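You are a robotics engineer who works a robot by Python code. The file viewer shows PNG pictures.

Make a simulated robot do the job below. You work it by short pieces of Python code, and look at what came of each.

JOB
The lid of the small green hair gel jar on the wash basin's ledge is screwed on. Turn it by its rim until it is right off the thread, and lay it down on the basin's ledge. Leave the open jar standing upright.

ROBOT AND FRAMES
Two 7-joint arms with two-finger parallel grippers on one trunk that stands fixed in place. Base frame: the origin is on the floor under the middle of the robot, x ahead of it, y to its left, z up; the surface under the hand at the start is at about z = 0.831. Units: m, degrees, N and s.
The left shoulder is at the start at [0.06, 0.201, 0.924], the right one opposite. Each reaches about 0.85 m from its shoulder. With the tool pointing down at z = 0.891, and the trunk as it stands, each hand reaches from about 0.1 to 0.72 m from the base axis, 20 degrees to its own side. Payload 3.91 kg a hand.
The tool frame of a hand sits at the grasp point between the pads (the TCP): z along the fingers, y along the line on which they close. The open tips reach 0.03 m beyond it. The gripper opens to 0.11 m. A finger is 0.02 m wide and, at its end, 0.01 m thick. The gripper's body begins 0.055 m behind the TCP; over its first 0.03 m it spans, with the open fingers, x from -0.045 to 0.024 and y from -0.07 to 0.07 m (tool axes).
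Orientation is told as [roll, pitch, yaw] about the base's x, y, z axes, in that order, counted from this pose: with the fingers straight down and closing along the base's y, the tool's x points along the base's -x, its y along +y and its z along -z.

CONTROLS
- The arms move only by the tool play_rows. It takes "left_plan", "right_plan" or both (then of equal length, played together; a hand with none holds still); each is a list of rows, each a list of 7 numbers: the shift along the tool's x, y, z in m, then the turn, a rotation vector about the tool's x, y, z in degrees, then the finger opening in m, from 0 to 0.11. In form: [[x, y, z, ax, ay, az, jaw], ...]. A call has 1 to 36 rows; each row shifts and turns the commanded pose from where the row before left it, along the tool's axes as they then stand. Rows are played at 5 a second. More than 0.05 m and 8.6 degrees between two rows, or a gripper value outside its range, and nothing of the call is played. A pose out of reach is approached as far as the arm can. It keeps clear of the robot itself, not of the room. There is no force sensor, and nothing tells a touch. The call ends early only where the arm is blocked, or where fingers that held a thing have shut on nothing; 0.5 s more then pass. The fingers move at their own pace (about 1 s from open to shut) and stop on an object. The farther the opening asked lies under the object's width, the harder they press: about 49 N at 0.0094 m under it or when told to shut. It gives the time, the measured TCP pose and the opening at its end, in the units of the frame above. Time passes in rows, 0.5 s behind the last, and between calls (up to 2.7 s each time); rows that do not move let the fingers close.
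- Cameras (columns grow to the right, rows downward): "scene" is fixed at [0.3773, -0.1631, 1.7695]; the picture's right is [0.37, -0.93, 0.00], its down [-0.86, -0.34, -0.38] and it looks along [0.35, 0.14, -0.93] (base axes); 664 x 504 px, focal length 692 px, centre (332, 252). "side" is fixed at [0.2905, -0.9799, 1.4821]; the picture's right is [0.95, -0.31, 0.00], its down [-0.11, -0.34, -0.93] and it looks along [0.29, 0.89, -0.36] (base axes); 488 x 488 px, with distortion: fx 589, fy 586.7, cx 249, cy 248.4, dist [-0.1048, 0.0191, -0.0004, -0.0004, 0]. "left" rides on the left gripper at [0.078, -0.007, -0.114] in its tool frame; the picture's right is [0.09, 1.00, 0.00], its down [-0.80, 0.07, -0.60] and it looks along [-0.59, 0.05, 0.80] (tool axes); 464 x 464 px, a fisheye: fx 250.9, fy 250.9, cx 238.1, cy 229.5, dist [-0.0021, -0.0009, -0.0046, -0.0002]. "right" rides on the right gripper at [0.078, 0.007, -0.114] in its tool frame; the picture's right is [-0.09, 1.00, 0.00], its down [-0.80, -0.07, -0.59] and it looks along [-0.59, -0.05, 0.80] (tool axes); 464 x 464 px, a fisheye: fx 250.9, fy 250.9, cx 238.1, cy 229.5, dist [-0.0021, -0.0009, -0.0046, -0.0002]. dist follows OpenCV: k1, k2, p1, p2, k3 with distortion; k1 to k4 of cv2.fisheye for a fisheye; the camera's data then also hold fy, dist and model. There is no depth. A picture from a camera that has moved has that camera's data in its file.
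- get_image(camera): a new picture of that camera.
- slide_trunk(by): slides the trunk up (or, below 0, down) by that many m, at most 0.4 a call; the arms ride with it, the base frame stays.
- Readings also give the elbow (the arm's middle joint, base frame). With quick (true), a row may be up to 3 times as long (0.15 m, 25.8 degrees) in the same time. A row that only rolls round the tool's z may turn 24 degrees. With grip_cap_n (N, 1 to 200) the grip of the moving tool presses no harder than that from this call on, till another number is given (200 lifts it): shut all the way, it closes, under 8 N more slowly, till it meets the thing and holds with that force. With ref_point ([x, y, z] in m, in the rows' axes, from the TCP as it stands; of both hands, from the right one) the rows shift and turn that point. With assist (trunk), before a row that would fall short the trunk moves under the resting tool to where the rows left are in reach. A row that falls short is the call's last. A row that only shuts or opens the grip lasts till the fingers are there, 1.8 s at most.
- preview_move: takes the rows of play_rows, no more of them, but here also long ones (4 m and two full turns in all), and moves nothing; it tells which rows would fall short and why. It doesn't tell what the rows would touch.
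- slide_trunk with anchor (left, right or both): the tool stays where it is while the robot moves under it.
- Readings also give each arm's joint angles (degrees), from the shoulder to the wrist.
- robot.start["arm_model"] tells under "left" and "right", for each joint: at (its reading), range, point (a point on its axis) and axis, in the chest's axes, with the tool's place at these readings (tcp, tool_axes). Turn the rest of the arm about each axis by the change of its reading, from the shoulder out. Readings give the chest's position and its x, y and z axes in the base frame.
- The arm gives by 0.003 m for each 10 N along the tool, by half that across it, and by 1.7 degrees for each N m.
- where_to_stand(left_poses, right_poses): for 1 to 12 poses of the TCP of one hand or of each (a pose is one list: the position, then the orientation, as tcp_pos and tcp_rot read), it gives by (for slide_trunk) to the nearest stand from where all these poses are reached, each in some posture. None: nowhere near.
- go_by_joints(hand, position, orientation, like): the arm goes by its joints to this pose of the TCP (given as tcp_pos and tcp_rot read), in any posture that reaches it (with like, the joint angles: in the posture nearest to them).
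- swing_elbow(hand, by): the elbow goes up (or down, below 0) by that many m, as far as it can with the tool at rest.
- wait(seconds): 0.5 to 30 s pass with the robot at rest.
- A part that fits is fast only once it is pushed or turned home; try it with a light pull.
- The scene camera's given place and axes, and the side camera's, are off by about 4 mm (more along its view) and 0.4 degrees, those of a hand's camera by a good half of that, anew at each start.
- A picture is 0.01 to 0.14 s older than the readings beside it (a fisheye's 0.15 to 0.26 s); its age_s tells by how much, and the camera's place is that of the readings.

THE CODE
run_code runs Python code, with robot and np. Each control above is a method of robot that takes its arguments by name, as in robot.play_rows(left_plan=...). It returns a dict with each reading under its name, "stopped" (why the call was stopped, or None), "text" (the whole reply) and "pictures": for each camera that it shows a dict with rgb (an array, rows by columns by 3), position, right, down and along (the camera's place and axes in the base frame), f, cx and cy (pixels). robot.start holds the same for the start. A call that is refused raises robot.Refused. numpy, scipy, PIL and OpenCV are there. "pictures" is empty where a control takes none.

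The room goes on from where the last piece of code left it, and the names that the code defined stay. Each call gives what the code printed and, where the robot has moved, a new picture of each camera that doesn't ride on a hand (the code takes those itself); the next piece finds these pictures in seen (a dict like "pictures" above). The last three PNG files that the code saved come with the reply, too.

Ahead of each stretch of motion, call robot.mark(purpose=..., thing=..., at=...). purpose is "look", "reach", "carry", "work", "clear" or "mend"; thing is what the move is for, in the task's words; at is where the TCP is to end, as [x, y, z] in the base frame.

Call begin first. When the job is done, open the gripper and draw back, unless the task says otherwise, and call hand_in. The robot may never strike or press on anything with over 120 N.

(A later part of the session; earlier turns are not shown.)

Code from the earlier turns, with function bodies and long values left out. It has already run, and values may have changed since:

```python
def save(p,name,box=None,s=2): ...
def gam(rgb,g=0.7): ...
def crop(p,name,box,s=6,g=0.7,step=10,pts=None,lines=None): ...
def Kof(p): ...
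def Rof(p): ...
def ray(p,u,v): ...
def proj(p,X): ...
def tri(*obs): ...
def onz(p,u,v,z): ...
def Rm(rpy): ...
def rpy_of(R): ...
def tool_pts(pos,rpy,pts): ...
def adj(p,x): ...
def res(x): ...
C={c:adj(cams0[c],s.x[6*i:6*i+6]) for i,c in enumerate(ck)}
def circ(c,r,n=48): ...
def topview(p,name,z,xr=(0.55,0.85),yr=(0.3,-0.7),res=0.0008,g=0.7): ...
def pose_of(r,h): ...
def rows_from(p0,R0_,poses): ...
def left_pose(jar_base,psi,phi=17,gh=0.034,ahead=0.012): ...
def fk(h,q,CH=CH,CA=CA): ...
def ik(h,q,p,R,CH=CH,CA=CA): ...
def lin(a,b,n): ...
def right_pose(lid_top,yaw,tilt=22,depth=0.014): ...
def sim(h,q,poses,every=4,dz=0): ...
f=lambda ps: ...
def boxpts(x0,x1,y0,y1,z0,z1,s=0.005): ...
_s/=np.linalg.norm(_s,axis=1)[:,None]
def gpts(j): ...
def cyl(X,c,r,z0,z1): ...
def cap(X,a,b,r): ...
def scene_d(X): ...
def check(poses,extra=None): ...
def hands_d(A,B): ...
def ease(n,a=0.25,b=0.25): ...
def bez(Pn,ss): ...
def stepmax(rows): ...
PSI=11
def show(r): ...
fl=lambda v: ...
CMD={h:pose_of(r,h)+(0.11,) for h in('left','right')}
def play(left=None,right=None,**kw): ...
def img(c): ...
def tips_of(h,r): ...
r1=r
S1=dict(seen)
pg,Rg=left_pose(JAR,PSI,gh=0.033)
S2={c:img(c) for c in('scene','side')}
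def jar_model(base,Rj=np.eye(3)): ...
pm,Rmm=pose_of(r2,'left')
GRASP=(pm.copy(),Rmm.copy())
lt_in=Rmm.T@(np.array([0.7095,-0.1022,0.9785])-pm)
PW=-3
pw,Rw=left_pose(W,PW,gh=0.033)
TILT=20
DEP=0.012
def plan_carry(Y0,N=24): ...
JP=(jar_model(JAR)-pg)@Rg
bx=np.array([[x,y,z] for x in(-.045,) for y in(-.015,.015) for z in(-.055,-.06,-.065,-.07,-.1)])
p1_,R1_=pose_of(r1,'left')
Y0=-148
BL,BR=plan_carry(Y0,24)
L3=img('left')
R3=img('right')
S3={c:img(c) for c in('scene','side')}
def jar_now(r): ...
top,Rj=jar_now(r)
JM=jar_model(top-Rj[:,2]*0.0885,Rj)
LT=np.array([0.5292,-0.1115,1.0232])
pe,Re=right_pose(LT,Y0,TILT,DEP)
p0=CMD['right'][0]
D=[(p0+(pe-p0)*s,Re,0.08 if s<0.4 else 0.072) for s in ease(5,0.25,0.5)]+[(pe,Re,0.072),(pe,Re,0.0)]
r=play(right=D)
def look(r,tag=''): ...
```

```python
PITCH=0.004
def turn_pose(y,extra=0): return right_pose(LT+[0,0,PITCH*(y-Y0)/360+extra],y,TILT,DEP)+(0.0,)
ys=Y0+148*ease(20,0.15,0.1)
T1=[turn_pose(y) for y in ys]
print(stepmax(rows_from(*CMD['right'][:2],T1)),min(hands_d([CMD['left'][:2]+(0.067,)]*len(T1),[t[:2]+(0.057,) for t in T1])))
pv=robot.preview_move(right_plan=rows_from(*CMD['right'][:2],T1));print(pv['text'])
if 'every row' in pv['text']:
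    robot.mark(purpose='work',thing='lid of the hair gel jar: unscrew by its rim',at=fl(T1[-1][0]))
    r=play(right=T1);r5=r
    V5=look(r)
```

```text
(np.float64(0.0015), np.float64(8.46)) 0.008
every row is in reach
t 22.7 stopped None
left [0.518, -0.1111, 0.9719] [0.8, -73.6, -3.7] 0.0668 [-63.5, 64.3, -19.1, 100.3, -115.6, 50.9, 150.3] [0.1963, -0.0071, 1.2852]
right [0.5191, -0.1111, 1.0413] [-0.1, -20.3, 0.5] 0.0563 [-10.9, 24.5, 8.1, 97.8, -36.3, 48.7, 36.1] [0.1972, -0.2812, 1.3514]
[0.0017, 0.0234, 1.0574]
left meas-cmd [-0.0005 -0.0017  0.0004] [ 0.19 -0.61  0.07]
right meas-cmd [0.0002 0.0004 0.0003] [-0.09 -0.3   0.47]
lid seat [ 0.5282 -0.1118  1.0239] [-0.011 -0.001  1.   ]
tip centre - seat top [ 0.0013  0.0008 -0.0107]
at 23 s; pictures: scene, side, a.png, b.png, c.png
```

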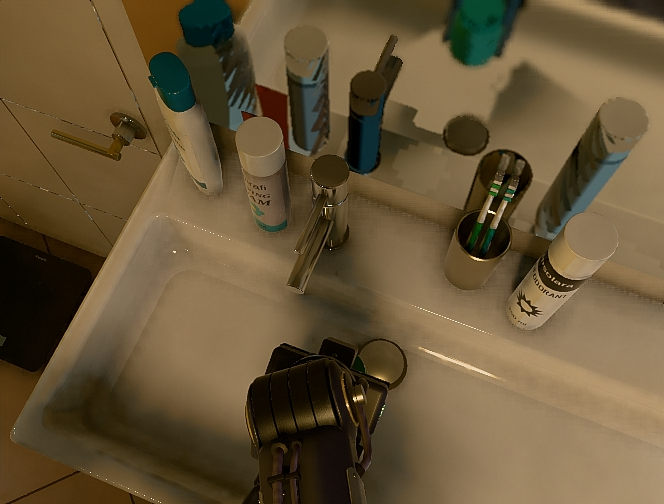

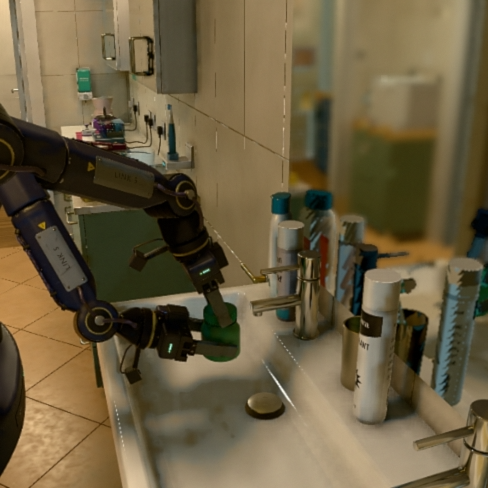

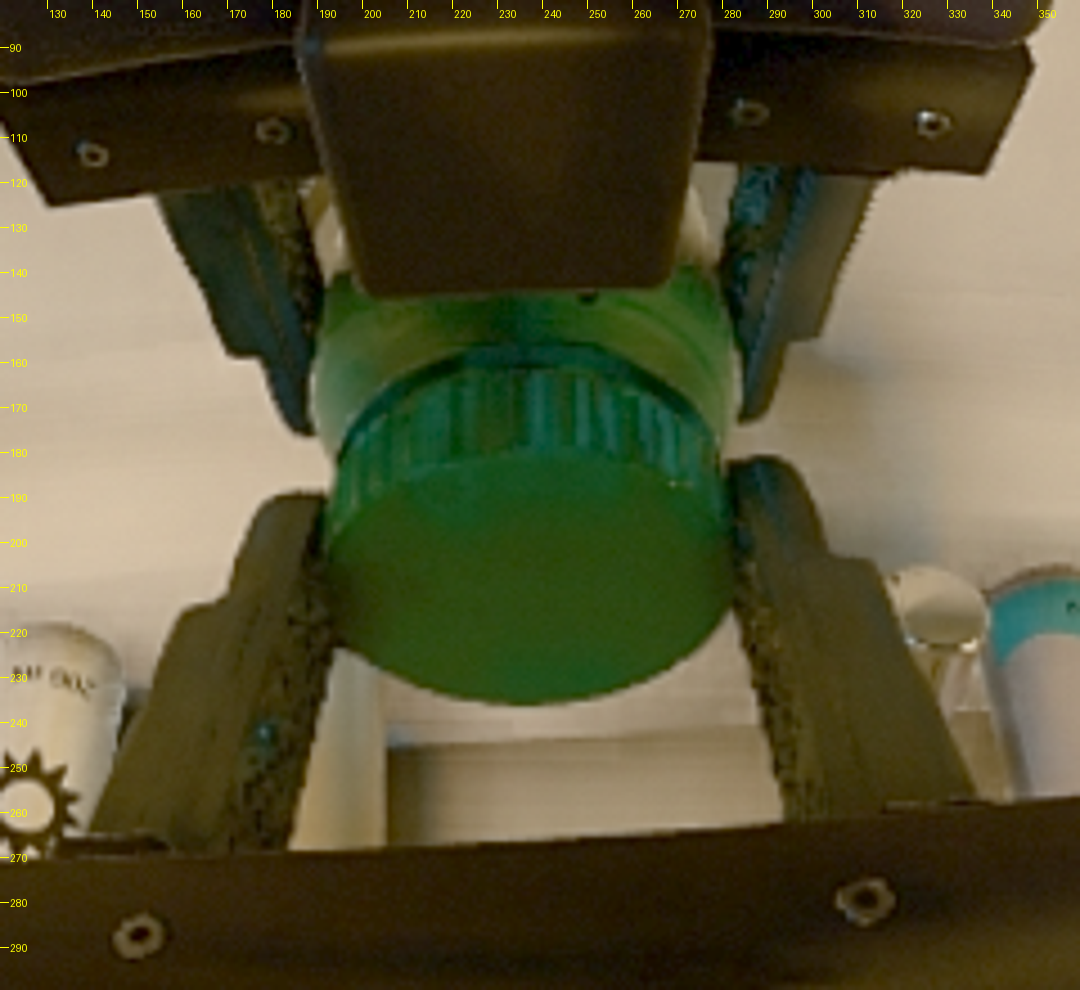

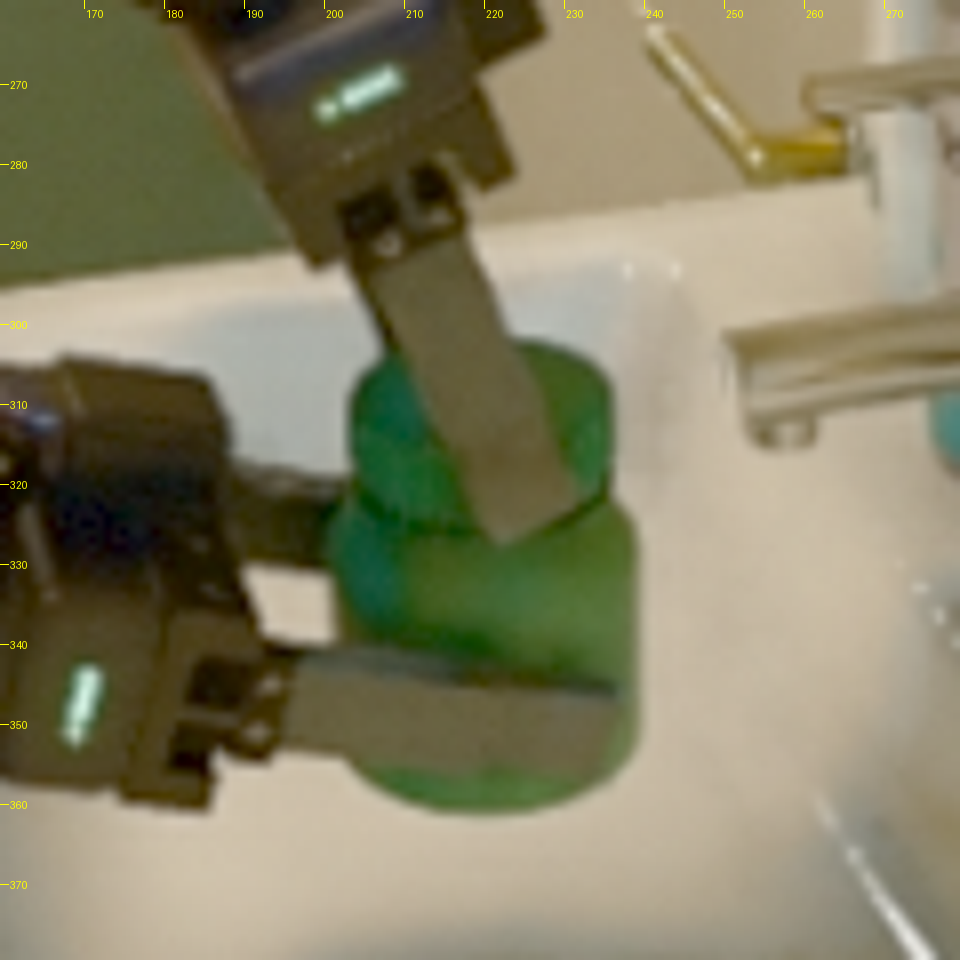

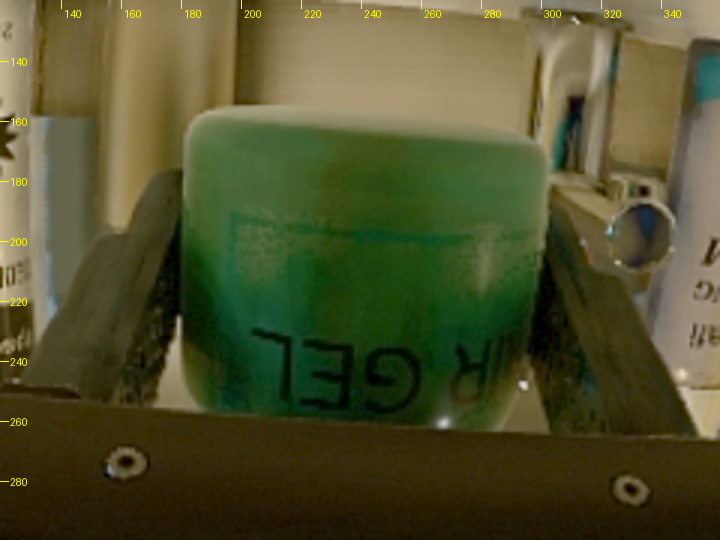

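```python
ok=None
for Y1 in(210,205,200,195,190,185,180):
    n=int(np.ceil(Y1/8.4/0.9))+1
    ys=Y1*ease(n,0.1,0.1);T2=[turn_pose(y) for y in ys]+[turn_pose(Y1,0.002),turn_pose(Y1,0.004)]
    pv=robot.preview_move(right_plan=rows_from(*CMD['right'][:2],T2));print(Y1,n,stepmax(rows_from(*CMD['right'][:2],T2)),pv['text'])
    if 'every row' in pv['text']: ok=Y1;break
Y1=ok-6
ys=Y1*ease(n,0.1,0.1);T2=[turn_pose(y) for y in ys]+[turn_pose(Y1,0.002),turn_pose(Y1,0.004)]
print(check(T2));q=sim('right',r5['right_joint angles'],T2,6,0.13)
```

```text
210 29 (np.float64(0.002), np.float64(8.04)) every row is in reach
{'lever1': (0.0597, 28), 'tap1': (0.0718, 26), 'deo': (0.0866, 17), 'foam': (0.097, 28), 'brush': (0.0986, 20), 'spout1': (0.1089, 23)}
right 5 [  5.  25.  21.  95. -25.  49. -11.] e0.0000 elb [ 0.204 -0.288  1.347] wr [ 0.464 -0.158  1.234]
right 11 [ 17.  34.  34.  83. -20.  66. -63.] e0.0000 elb [ 0.244 -0.32   1.307] wr [ 0.519 -0.191  1.235]
right 17 [  14.   47.   41.   66.  -27.   90. -104.] e0.0000 elb [ 0.301 -0.31   1.26 ] wr [ 0.58  -0.174  1.235]
right 23 [   7.   55.   44.   55.  -41.  107. -145.] e0.0000 elb [ 0.338 -0.27   1.233] wr [ 0.609 -0.117  1.236]
right 29 [   3.   57.   46.   55.  -50.  111. -169.] e0.0000 elb [ 0.344 -0.254  1.231] wr [ 0.603 -0.079  1.238]
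right 30 [   3.   57.   46.   55.  -49.  111. -169.] e0.0000 elb [ 0.344 -0.253  1.231] wr [ 0.603 -0.079  1.24 ]
at 23 s; pictures: scene, side
```

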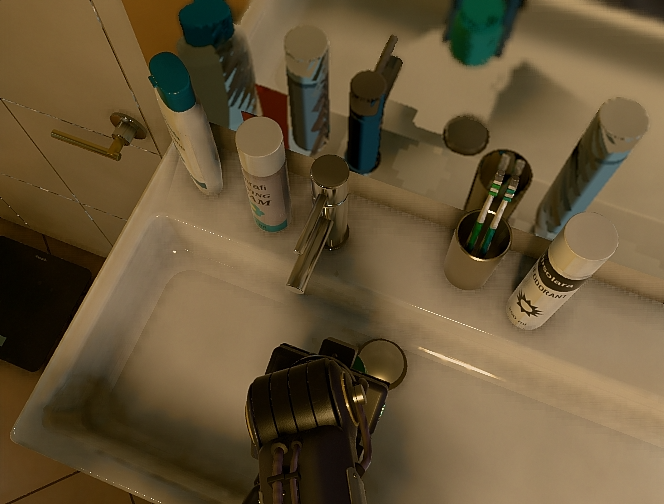

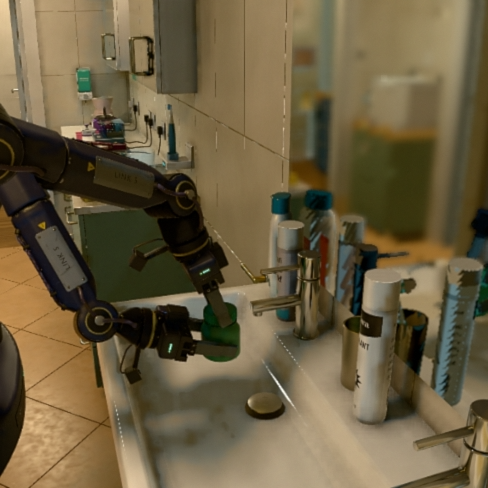

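```python
ys=Y1*ease(27,0.1,0.1);T2=[turn_pose(y) for y in ys]+[turn_pose(Y1,0.002),turn_pose(Y1,0.004)]
print(stepmax(rows_from(*CMD['right'][:2],T2)))
robot.mark(purpose='work',thing='lid of the hair gel jar: unscrew by its rim',at=fl(T2[-1][0]))
r=play(right=T2);r6=r
V6=look(r)
```

```text
(np.float64(0.002), np.float64(8.38))
t 28.8 stopped None
left [0.5193, -0.1094, 0.9713] [0.1, -72.9, -3.1] 0.0668 [-63.3, 63.8, -19.0, 100.3, -115.4, 50.1, 149.9] [0.1995, -0.0028, 1.2857]
right [0.5377, -0.1067, 1.0476] [-0.1, -20.0, -155.6] 0.0563 [3.2, 56.3, 45.6, 54.7, -49.2, 111.2, -169.7] [0.3418, -0.2768, 1.2246]
[0.0032, 0.0228, 1.055]
left meas-cmd [ 0.0008 -0.     -0.0002] [ 0.03  0.1  -0.  ]
right meas-cmd [-0.0009  0.0006  0.0003] [0.09 0.04 0.37]
lid seat [ 0.5302 -0.11    1.0232] [0.002 0.002 1.   ]
tip centre - seat top [-0.0018 -0.0009 -0.0038]
at 29 s; pictures: scene, side, a.png, b.png, c.png
```

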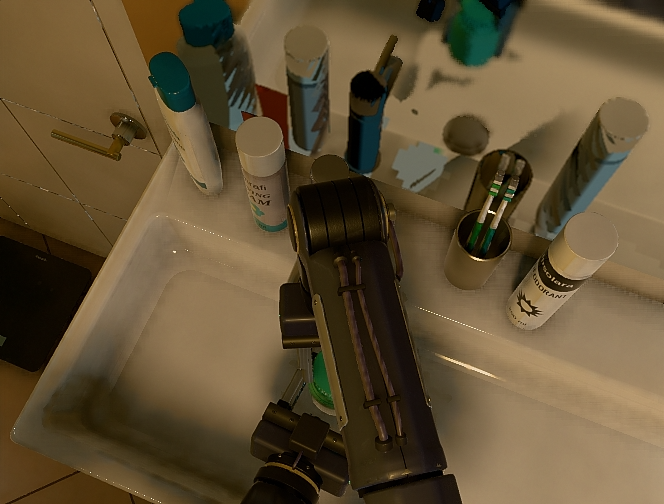

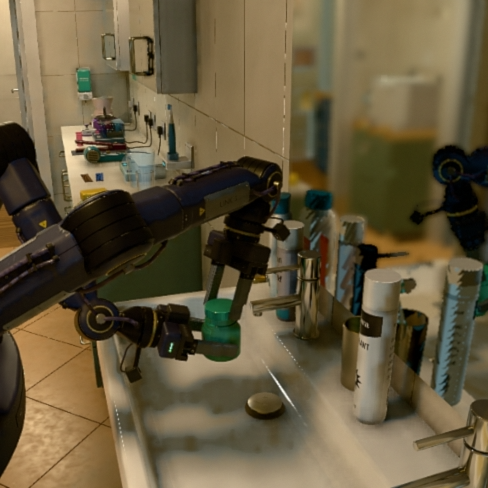

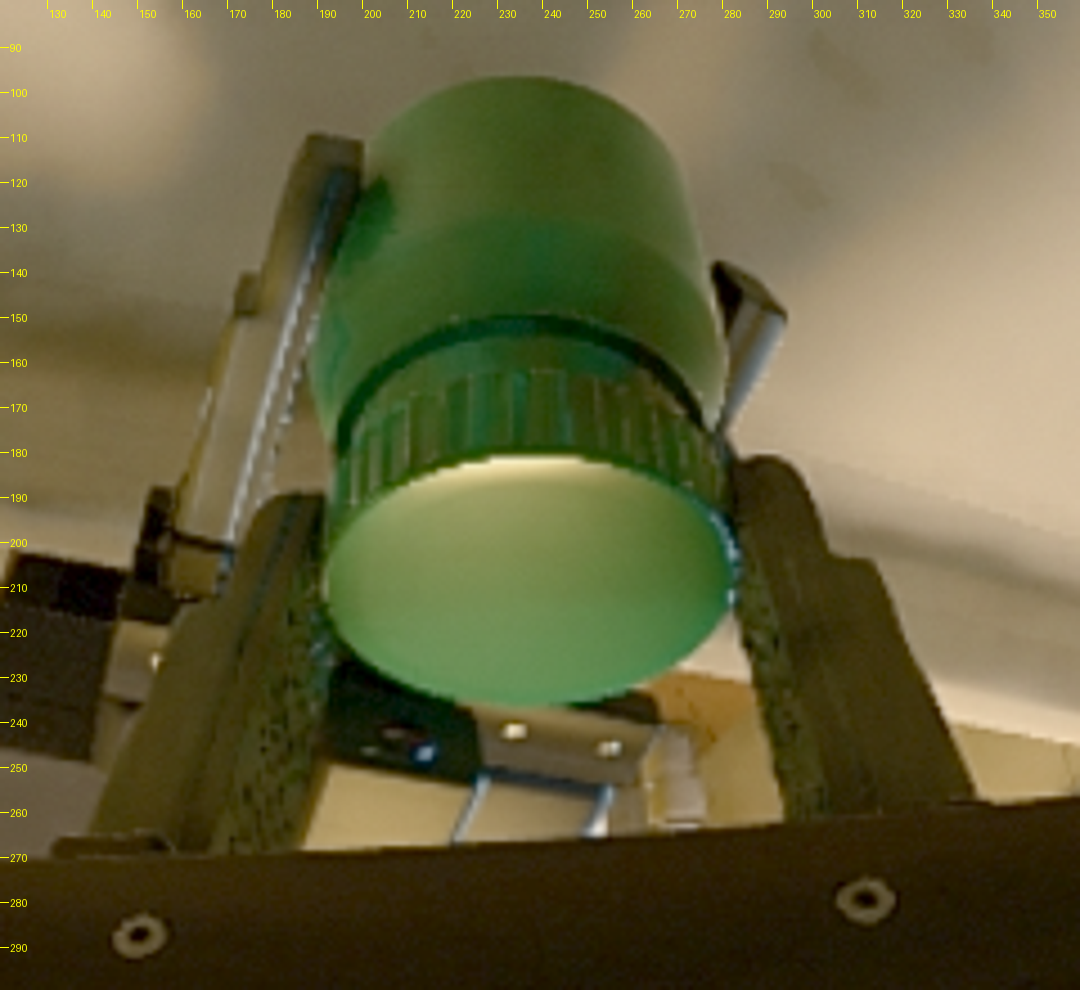

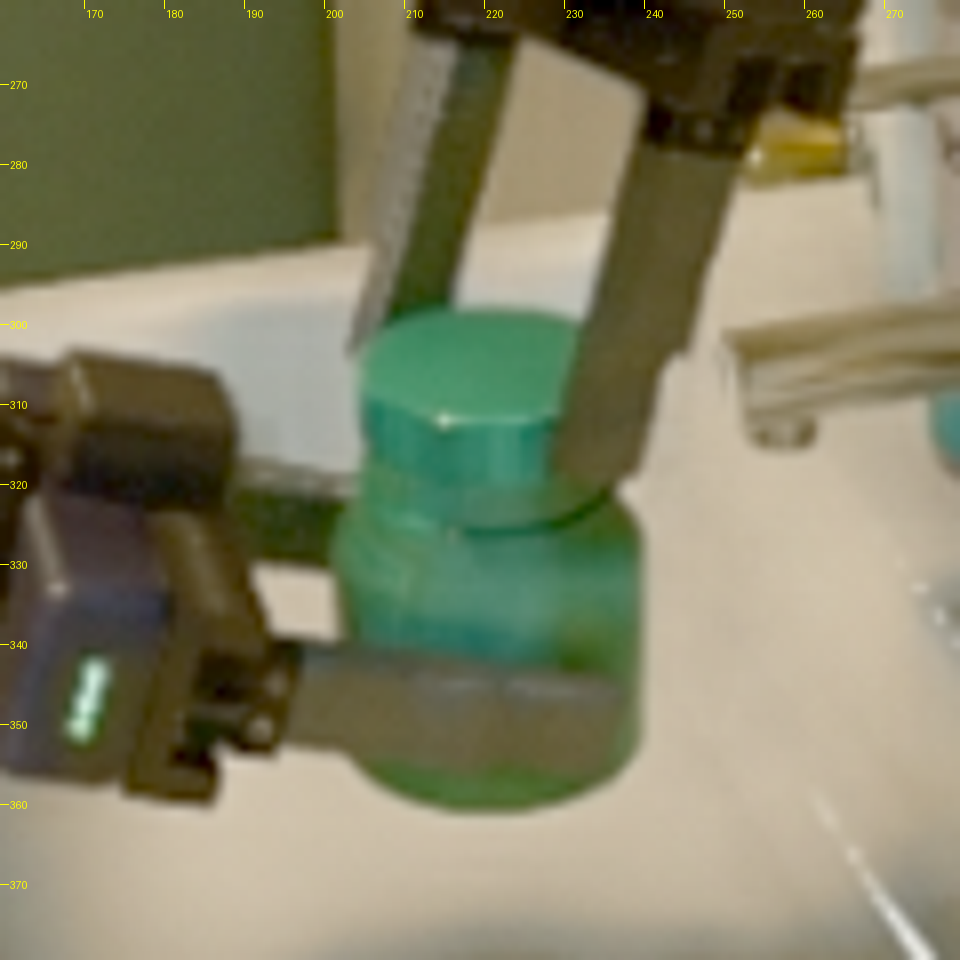

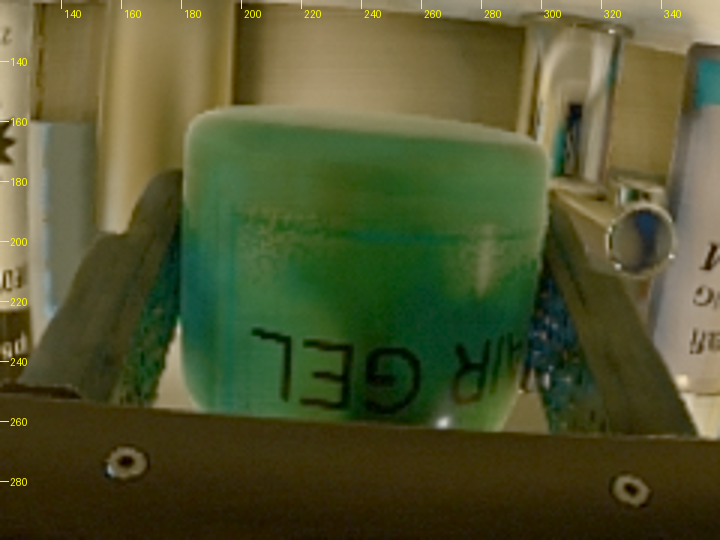

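```python
LEDGE=0.891
PL=np.array([0.722,-0.425,LEDGE+0.0158]);YP=-6
l0=LT+[0,0,PITCH*(Y1-Y0)/360+0.004]
up=[right_pose(l0+[0,0,d],Y1,TILT,DEP)+(0.0,) for d in(0.004,0.011,0.020)]
N=30;sp=ease(N,0.0,0.25);sy=np.r_[ease(28,0.1,0.12),1,1]
l1=l0+[0,0,0.02];le=PL+[0,0,0.012]
pos=bez([l1,l1+[0,0,0.04],[0.50,-0.25,1.08],[0.52,-0.44,1.0],[0.66,-0.425,0.95],le+[0,0,0.04],le],sp)
CR=up+[right_pose(pos[i],Y1+(YP-Y1)*sy[i],TILT,DEP)+(0.0,) for i in range(N)]
fin=[right_pose(PL,YP,TILT,DEP)+(0.075,)]
print(len(CR),stepmax(rows_from(*CMD['right'][:2],CR)))
CRw=[c[:2]+(0.057,) for c in CR]
print(check(CRw));print(check(fin));print(hands_d([CMD['left'][:2]+(0.067,)]*len(CR),CRw))
pe_,Re_=right_pose(LT,0,TILT,DEP);LP=(np.r_[circ(LT,.029),circ(LT-[0,0,.016],.029)]-pe_)@Re_
print(check(CRw,LP));print(pos[::3].round(3))
print(robot.preview_move(right_plan=rows_from(*CMD['right'][:2],CR+fin))['text'])
q=sim('right',r6['right_joint angles'],CR+fin,4,0.13)
```

```text
33 (np.float64(0.0195), np.float64(8.42))
{'basin': (0.0144, 32), 'lever2': (0.029, 25), 'deo': (0.0319, 10), 'tap2': (0.037, 32), 'spout2': (0.0396, 26), 'wall': (0.0596, 32)}
{'basin': (0.0024, 0), 'deo': (0.0323, 0), 'tap2': (0.037, 0), 'spout2': (0.04, 0), 'lever2': (0.0498, 0), 'wall': (0.0587, 0)}
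[0.033, 0.032, 0.034, 0.038, 0.042, 0.045, 0.05, 0.06, 0.07, 0.077, 0.084, 0.095, 0.109, 0.126, 0.144, 0.163, 0.175, 0.186, 0.194, 0.202, 0.211, 0.22, 0.228, 0.233, 0.237, 0.241, 0.239, 0.238, 0.238, 0.238, 0.238, 0.237, 0.237]
{'basin': (0.0138, 32), 'wall': (0.044, 31), 'tap2': (0.0646, 32), 'deo': (0.066, 30), 'spout2': (0.0783, 25), 'spout1': (0.0976, 0)}
[[ 0.527 -0.122  1.064]
 [ 0.524 -0.175  1.068]
 [ 0.526 -0.228  1.059]
 [ 0.536 -0.279  1.044]
 [ 0.554 -0.326  1.025]
 [ 0.581 -0.367  1.004]
 [ 0.618 -0.399  0.982]
 [ 0.664 -0.419  0.961]
 [ 0.706 -0.425  0.942]
 [ 0.722 -0.425  0.924]]
every row is in reach
right 3 [   2.   54.   44.   51.  -47.  115. -171.] e0.0000 elb [ 0.335 -0.25   1.247] wr [ 0.602 -0.091  1.273]
right 7 [  12.   48.   40.   53.  -38.  111. -153.] e0.0000 elb [ 0.308 -0.3    1.257] wr [ 0.604 -0.201  1.275]
right 11 [  23.   45.   38.   52.  -30.  105. -132.] e0.0000 elb [ 0.283 -0.345  1.254] wr [ 0.594 -0.314  1.258]
right 15 [  32.   45.   34.   51.  -23.   95. -111.] e0.0000 elb [ 0.266 -0.373  1.246] wr [ 0.577 -0.403  1.234]
right 19 [ 35.  47.  29.  47. -19.  84. -88.] e0.0000 elb [ 0.266 -0.386  1.233] wr [ 0.569 -0.456  1.206]
right 23 [ 32.  52.  22.  42. -18.  72. -59.] e0.0000 elb [ 0.288 -0.378  1.213] wr [ 0.585 -0.464  1.177]
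right 27 [ 24.  59.  13.  32. -21.  65. -24.] e0.0000 elb [ 0.328 -0.345  1.185] wr [ 0.626 -0.432  1.151]
right 31 [ 21.  64.   9.  28. -22.  63. -11.] e0.0000 elb [ 0.344 -0.331  1.166] wr [ 0.642 -0.417  1.129]
right 33 [ 22.  64.   9.  29. -22.  62. -11.] e0.0000 elb [ 0.345 -0.332  1.162] wr [ 0.642 -0.417  1.116]
at 29 s; pictures: scene, side
```

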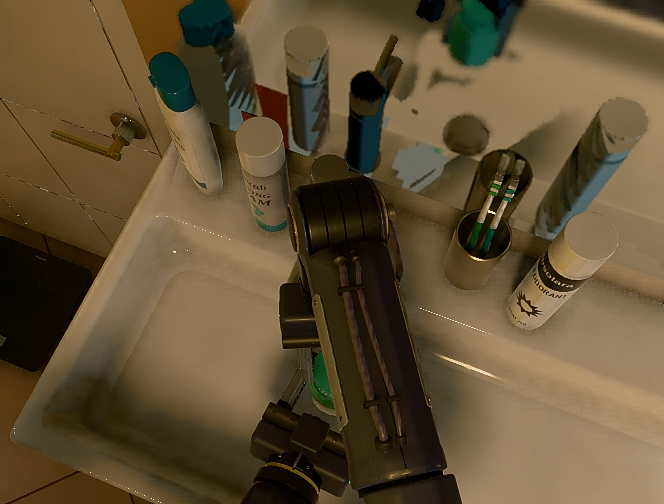

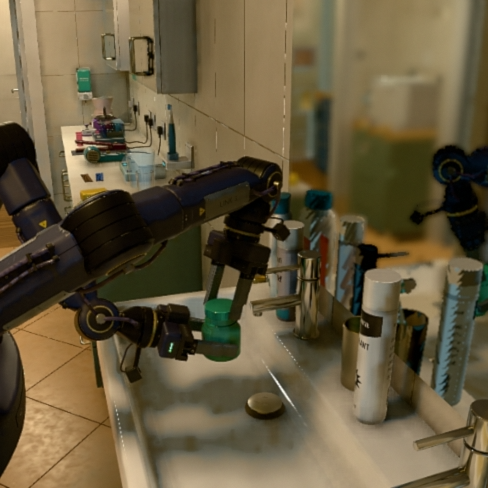

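```python
sy=np.r_[ease(29,0.1,0.1),1]
tl=TILT-9*np.sin(np.pi*np.minimum(1,(np.arange(N)+1)/27))**0.8
tl=np.nan_to_num(tl,nan=TILT)
pos=bez([l1,l1+[0,0,0.03],[0.50,-0.22,1.08],[0.52,-0.43,1.0],[0.66,-0.42,0.95],le+[0,0,0.04],le],ease(N,0.08,0.25))
CR=up+[right_pose(pos[i],Y1+(YP-Y1)*sy[i],tl[i],DEP)+(0.0,) for i in range(N)]
CRw=[c[:2]+(0.057,) for c in CR]
sm=stepmax(rows_from(*CMD['right'][:2],CR));ck_=check(CRw);print(sm,ck_)
pv=robot.preview_move(right_plan=rows_from(*CMD['right'][:2],CR+fin));print(pv['text'])
if 'every row' in pv['text'] and sm[1]<8.6 and min(v[0] for k,v in ck_.items() if k!='basin')>0.025:
    robot.mark(purpose='carry',thing="lid of the hair gel jar, to the basin's ledge",at=fl(fin[0][0]))
    r=play(right=CR);r7=r
    R7=img('right');S7={c:img(c) for c in('scene','side')};L7=img('left')
    p,R=pose_of(r,'right');X=p+LP@R.T;print('lid bottom z',X[48:,2].min(),X[48:,2].max())
    crop(R7,'a.png',(0,0,464,464),2,step=20,pts=proj(R7,np.r_[circ([PL[0],PL[1],LEDGE],.029),[[0.676,y,LEDGE] for y in np.arange(-.55,-.3,.01)]]))
    crop(S7['side'],'b.png',(340,350,488,488),6,0.6,pts=proj(C['sd'],X))
    crop(L7,'c.png',(0,80,160,200),6,0.6,pts=proj(L7,X))
```

```text
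(np.float64(0.0196), np.float64(8.13)) {'basin': (0.0144, 32), 'lever2': (0.0313, 26), 'deo': (0.0323, 31), 'tap2': (0.0337, 28), 'spout2': (0.0374, 27), 'wall': (0.0596, 32)}
every row is in reach
t 36.7 stopped None
left [0.5193, -0.1096, 0.9713] [0.1, -72.9, -3.0] 0.0668 [-63.2, 63.8, -19.0, 100.5, -115.6, 50.2, 150.1] [0.199, 0.0019, 1.2884]
right [0.7137, -0.4233, 0.9351] [0.1, -20.2, -5.8] 0.0563 [22.4, 63.9, 12.9, 28.3, -26.1, 63.3, -10.3] [0.3423, -0.3615, 1.156]
[0.0033, 0.024, 1.056]
left meas-cmd [ 0.0008 -0.0002 -0.0002] [0.03 0.1  0.1 ]
right meas-cmd [0.0019 0.0006 0.0001] [ 0.07 -0.21  0.23]
lid bottom z 0.902833567552841 0.9030569963303183
at 37 s; pictures: scene, side, a.png, b.png, c.png
```

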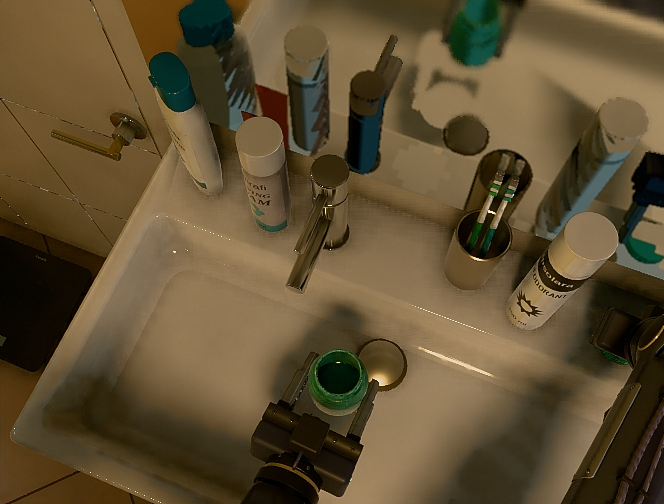

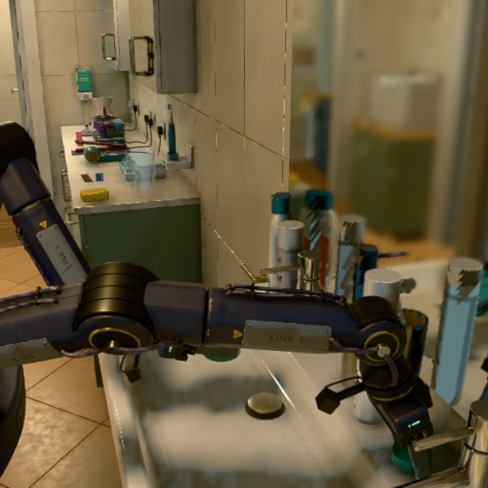

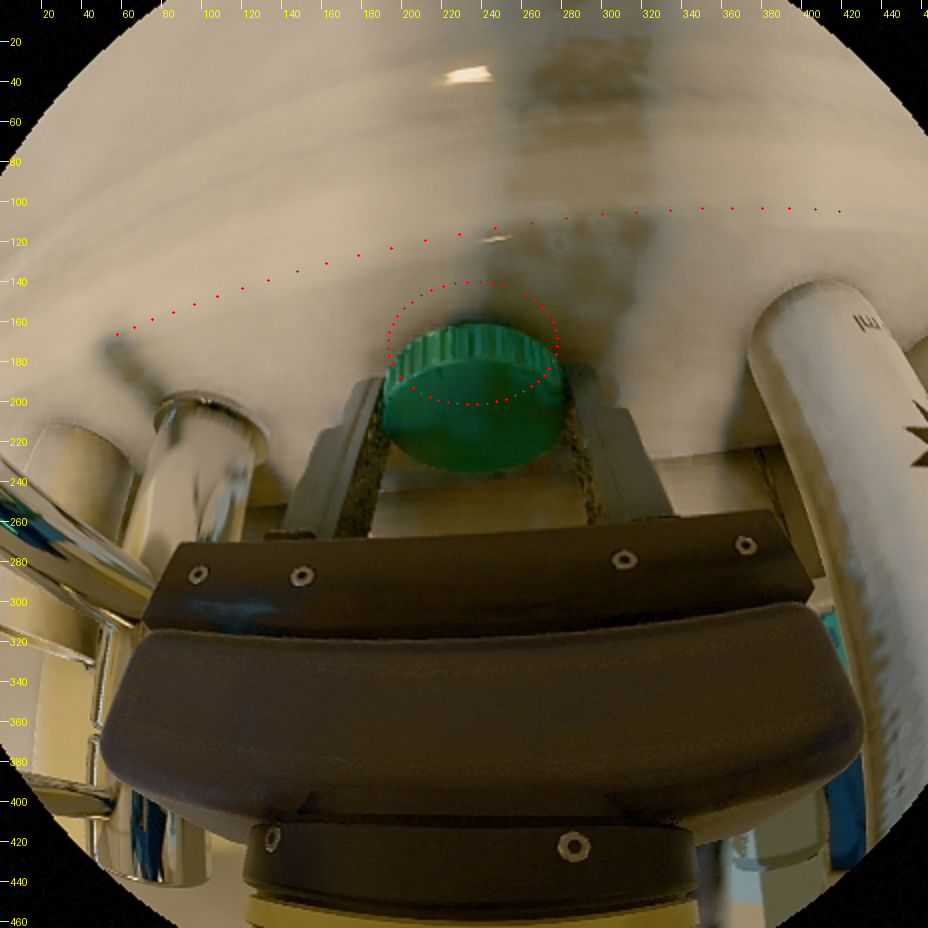

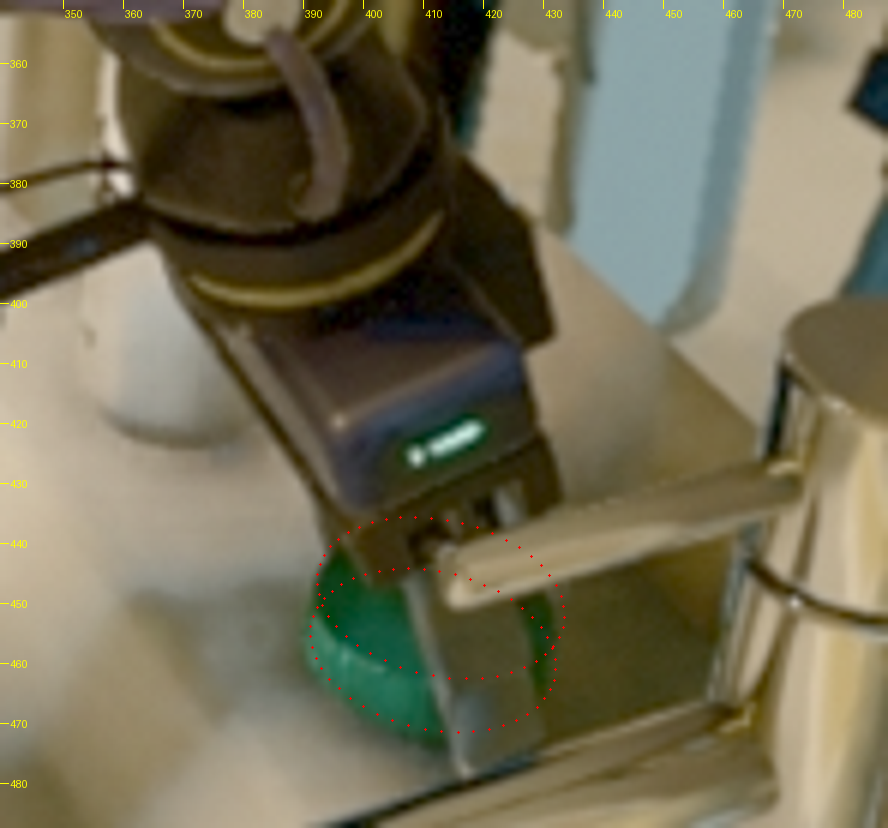

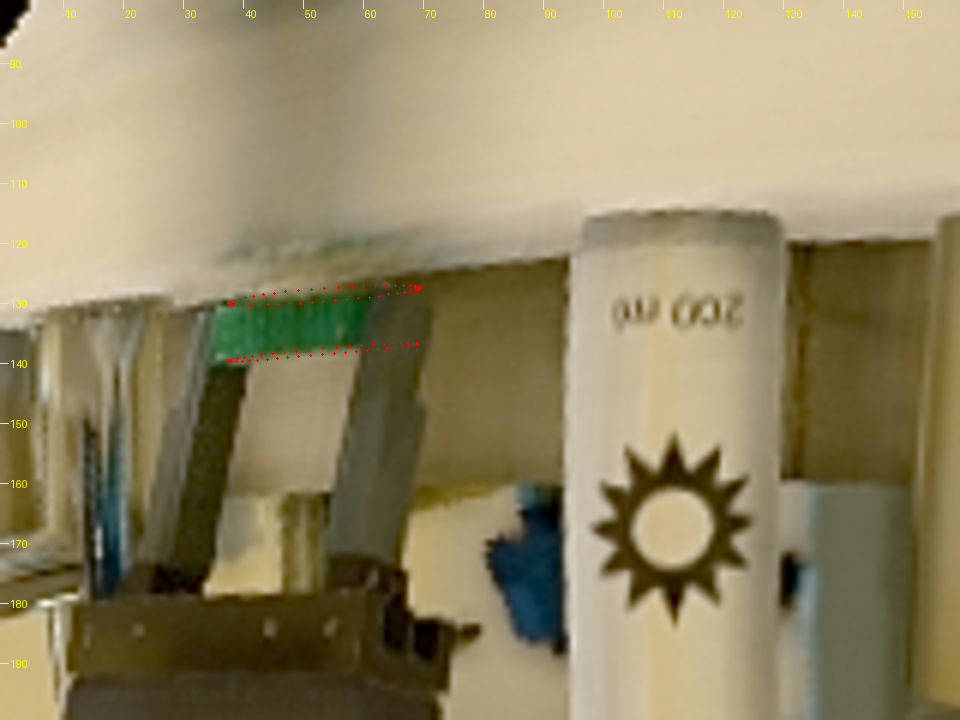

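```python
def zat(p,u,v,c,rad):
    o,d=ray(p,u,v);D=np.hypot(c[0]-o[0],c[1]-o[1])-rad;return round(o[2]+d[2]*D/np.hypot(d[0],d[1]),4)
print('deo base',zat(L7,113,114.3,(.722,-.302),.024),'tap2 base',zat(L7,17,129.2,(.732,-.54),.025),'lid bottom',zat(L7,51,128.8,(.724,-.4245),.029))
print('deo base by right cam',onz(R7,400,141,.891),'tap2',onz(R7,102,196,.891))
```

```text
deo base 0.8933 tap2 base 0.8927 lid bottom 0.9046
deo base by right cam [ 0.706  -0.3078  0.891 ] tap2 [ 0.7166 -0.5329  0.891 ]
at 37 s; pictures: none, as the robot has not moved
```

```python
p0,R0r=CMD['right'][:2]
pd=p0-[0,0,0.012]
robot.mark(purpose='carry',thing="lid of the hair gel jar, onto the basin's ledge",at=fl(pd))
r=play(right=[(p0+(pd-p0)*s,R0r,0.0) for s in(0.35,0.7,0.9,1.0)])
L8=img('left');crop(L8,'a.png',(0,80,160,200),6,0.6)
end=np.array([0.56,-0.40,1.04])
pos=bez([pd,pd+[-0.003,0,0.06],pd+[-0.04,0.003,0.08],end],ease(10,0.4,0.3))
RT=[(pd,R0r,0.074)]+[(x,R0r,0.074) for x in pos]
print(check(RT),stepmax(rows_from(pd,R0r,RT)))
if not r['stopped']:
    robot.mark(purpose='clear',thing='lid of the hair gel jar',at=fl(end))
    r=play(right=RT);r8=r
    L9=img('left');crop(L9,'b.png',(0,80,160,200),6,0.6)
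    crop(L9,'c.png',(120,120,360,300),3,0.6,step=20)
```

```text
t 37.7 stopped None
left [0.519, -0.1095, 0.9716] [0.1, -72.9, -3.0] 0.0668 [-63.2, 63.8, -19.0, 100.5, -115.6, 50.2, 150.1] [0.199, 0.0019, 1.2884]
right [0.7135, -0.4236, 0.9257] [0.0, -20.3, -5.9] 0.0563 [22.7, 64.3, 12.8, 29.1, -26.1, 61.9, -10.1] [0.3415, -0.3615, 1.1503]
[0.003, 0.0241, 1.0561]
left meas-cmd [ 0.0005 -0.0001  0.0001] [0.03 0.1  0.1 ]
right meas-cmd [0.0017 0.0003 0.0027] [-0.03 -0.3   0.1 ]
{'basin': (0.0024, 0), 'deo': (0.0323, 0), 'tap2': (0.037, 0), 'spout2': (0.04, 0), 'lever2': (0.0477, 3), 'wall': (0.0587, 0)} (np.float64(0.032), np.float64(0.0))
t 40.8 stopped None
left [0.5193, -0.1097, 0.9713] [0.1, -72.9, -3.0] 0.0668 [-63.2, 63.8, -19.0, 100.4, -115.6, 50.1, 150.0] [0.1984, -0.0049, 1.2871]
right [0.5624, -0.3995, 1.0391] [0.3, -20.2, -5.9] 0.0738 [28.2, 26.9, 13.9, 76.7, -23.7, 53.1, -4.3] [0.1965, -0.3774, 1.3118]
[0.0023, 0.0217, 1.0554]
left meas-cmd [ 0.0008 -0.0003 -0.0002] [0.03 0.1  0.1 ]
right meas-cmd [ 0.0024  0.0005 -0.0009] [ 0.26 -0.23  0.2 ]
at 41 s; pictures: scene, side, a.png, b.png, c.png
```

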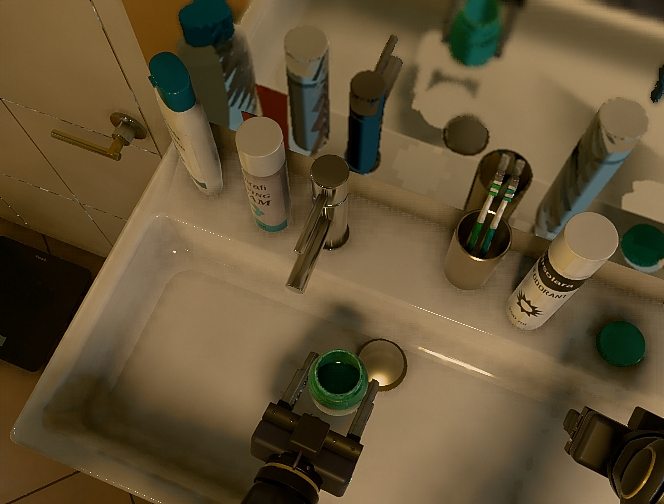

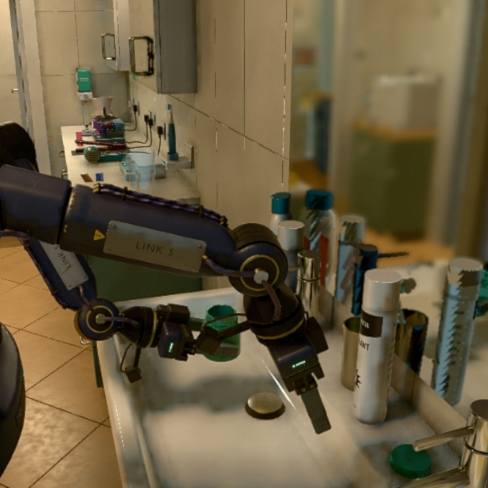

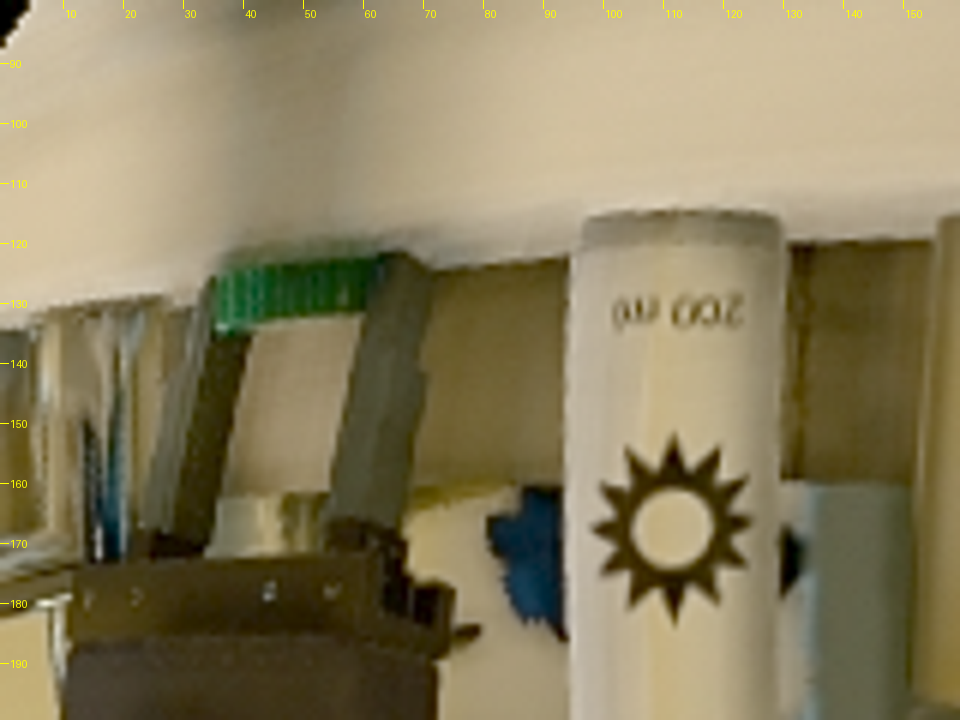

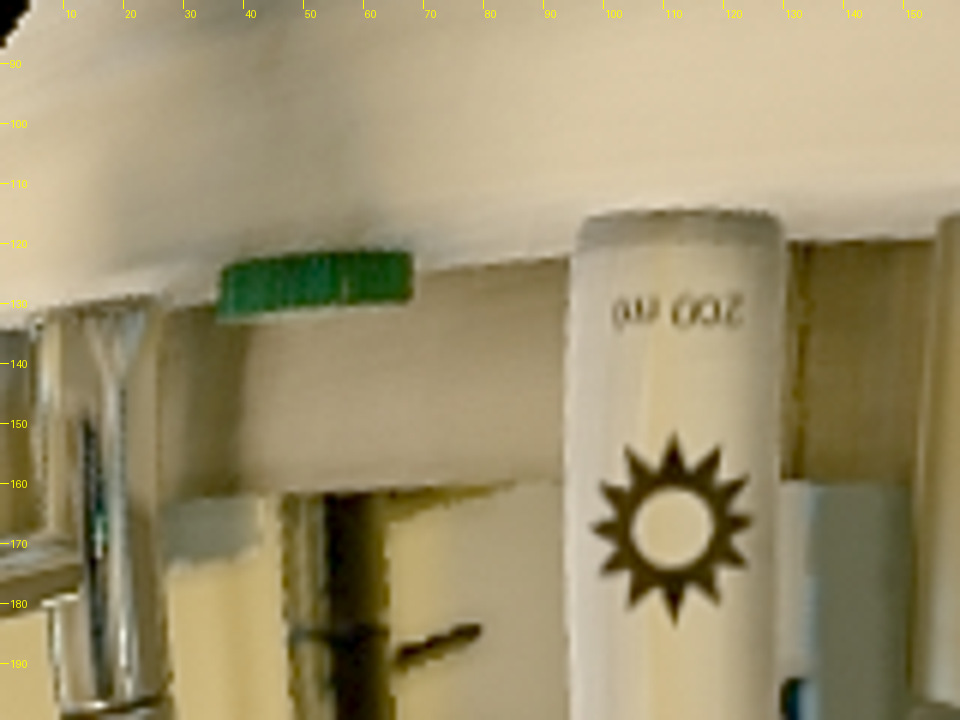

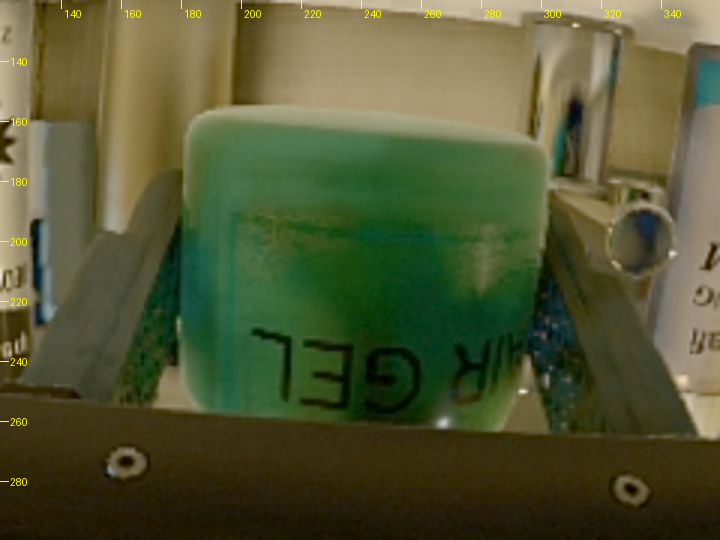

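```python
pf=np.array([pg[0]+0.003,pg[1]-0.005,0.9258])
p0=CMD['left'][0]
sL=ease(13,0.3,0.45)
pos=bez([p0,p0+[0.06,-0.015,0],pf+[-0.05,-0.012,0.03],pf+[0,0,0.028],pf+[0,0,0.005]],sL)
BK=[(pos[i],Rm([0,-73,PW+(PSI-PW)*np.clip(s/0.55,0,1)]),0.0) for i,s in enumerate(sL)]+[(pf+[0,0,0.002],Rg,0.0),(pf,Rg,0.0)]
ck_=check([b[:2]+(0.067,) for b in BK]);print(ck_,stepmax(rows_from(*CMD['left'][:2],BK)));print(check(BK[:-3],JP));print(pos.round(3))
pv=robot.preview_move(left_plan=rows_from(*CMD['left'][:2],BK));print(pv['text'])
if 'every row' in pv['text'] and min(v[0] for v in ck_.values())>0.008:
    robot.mark(purpose='carry',thing="open hair gel jar, back onto the basin's ledge",at=fl(pf))
    r=play(left=BK);r9=r
    L10=img('left');crop(L10,'a.png',(0,0,464,464),2,step=20)
    crop(img('side'),'b.png',(200,290,350,430),6);crop(img('scene'),'c.png',(280,190,440,360),5)
```

```text
{'drain': (0.0109, 14), 'basin': (0.0185, 14), 'tap1': (0.0185, 12), 'spout1': (0.0222, 11), 'cup': (0.0311, 14), 'wall': (0.0549, 12)} (np.float64(0.0239), np.float64(3.13))
{'basin': (0.0143, 11), 'tap1': (0.0325, 11), 'spout1': (0.0428, 9), 'cup': (0.0439, 11), 'wall': (0.0492, 11), 'lever1': (0.0645, 6)}
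[[ 0.522 -0.11   0.971]
 [ 0.53  -0.112  0.971]
 [ 0.546 -0.115  0.971]
 [ 0.567 -0.117  0.969]
 [ 0.591 -0.118  0.966]
 [ 0.614 -0.118  0.963]
 [ 0.638 -0.117  0.959]
 [ 0.66  -0.115  0.955]
 [ 0.677 -0.113  0.95 ]
 [ 0.69  -0.111  0.945]
 [ 0.698 -0.109  0.938]
 [ 0.701 -0.109  0.933]
 [ 0.701 -0.108  0.931]]
every row is in reach
t 44.1 stopped None
left [0.7015, -0.1086, 0.9271] [0.5, -73.2, 10.5] 0.0668 [-44.5, 86.0, -19.7, 52.2, -94.2, 46.9, 120.5] [0.2995, -0.0131, 1.1556]
right [0.5629, -0.3992, 1.0413] [0.3, -20.1, -5.8] 0.0738 [28.2, 26.7, 13.9, 76.8, -23.6, 53.2, -4.3] [0.1943, -0.3719, 1.3128]
[0.0028, 0.0216, 1.0557]
left meas-cmd [ 0.0008 -0.0001  0.0013] [ 0.18 -0.17 -0.02]
right meas-cmd [0.0029 0.0008 0.0013] [ 0.27 -0.13  0.3 ]
at 44 s; pictures: scene, side, a.png, b.png, c.png
```

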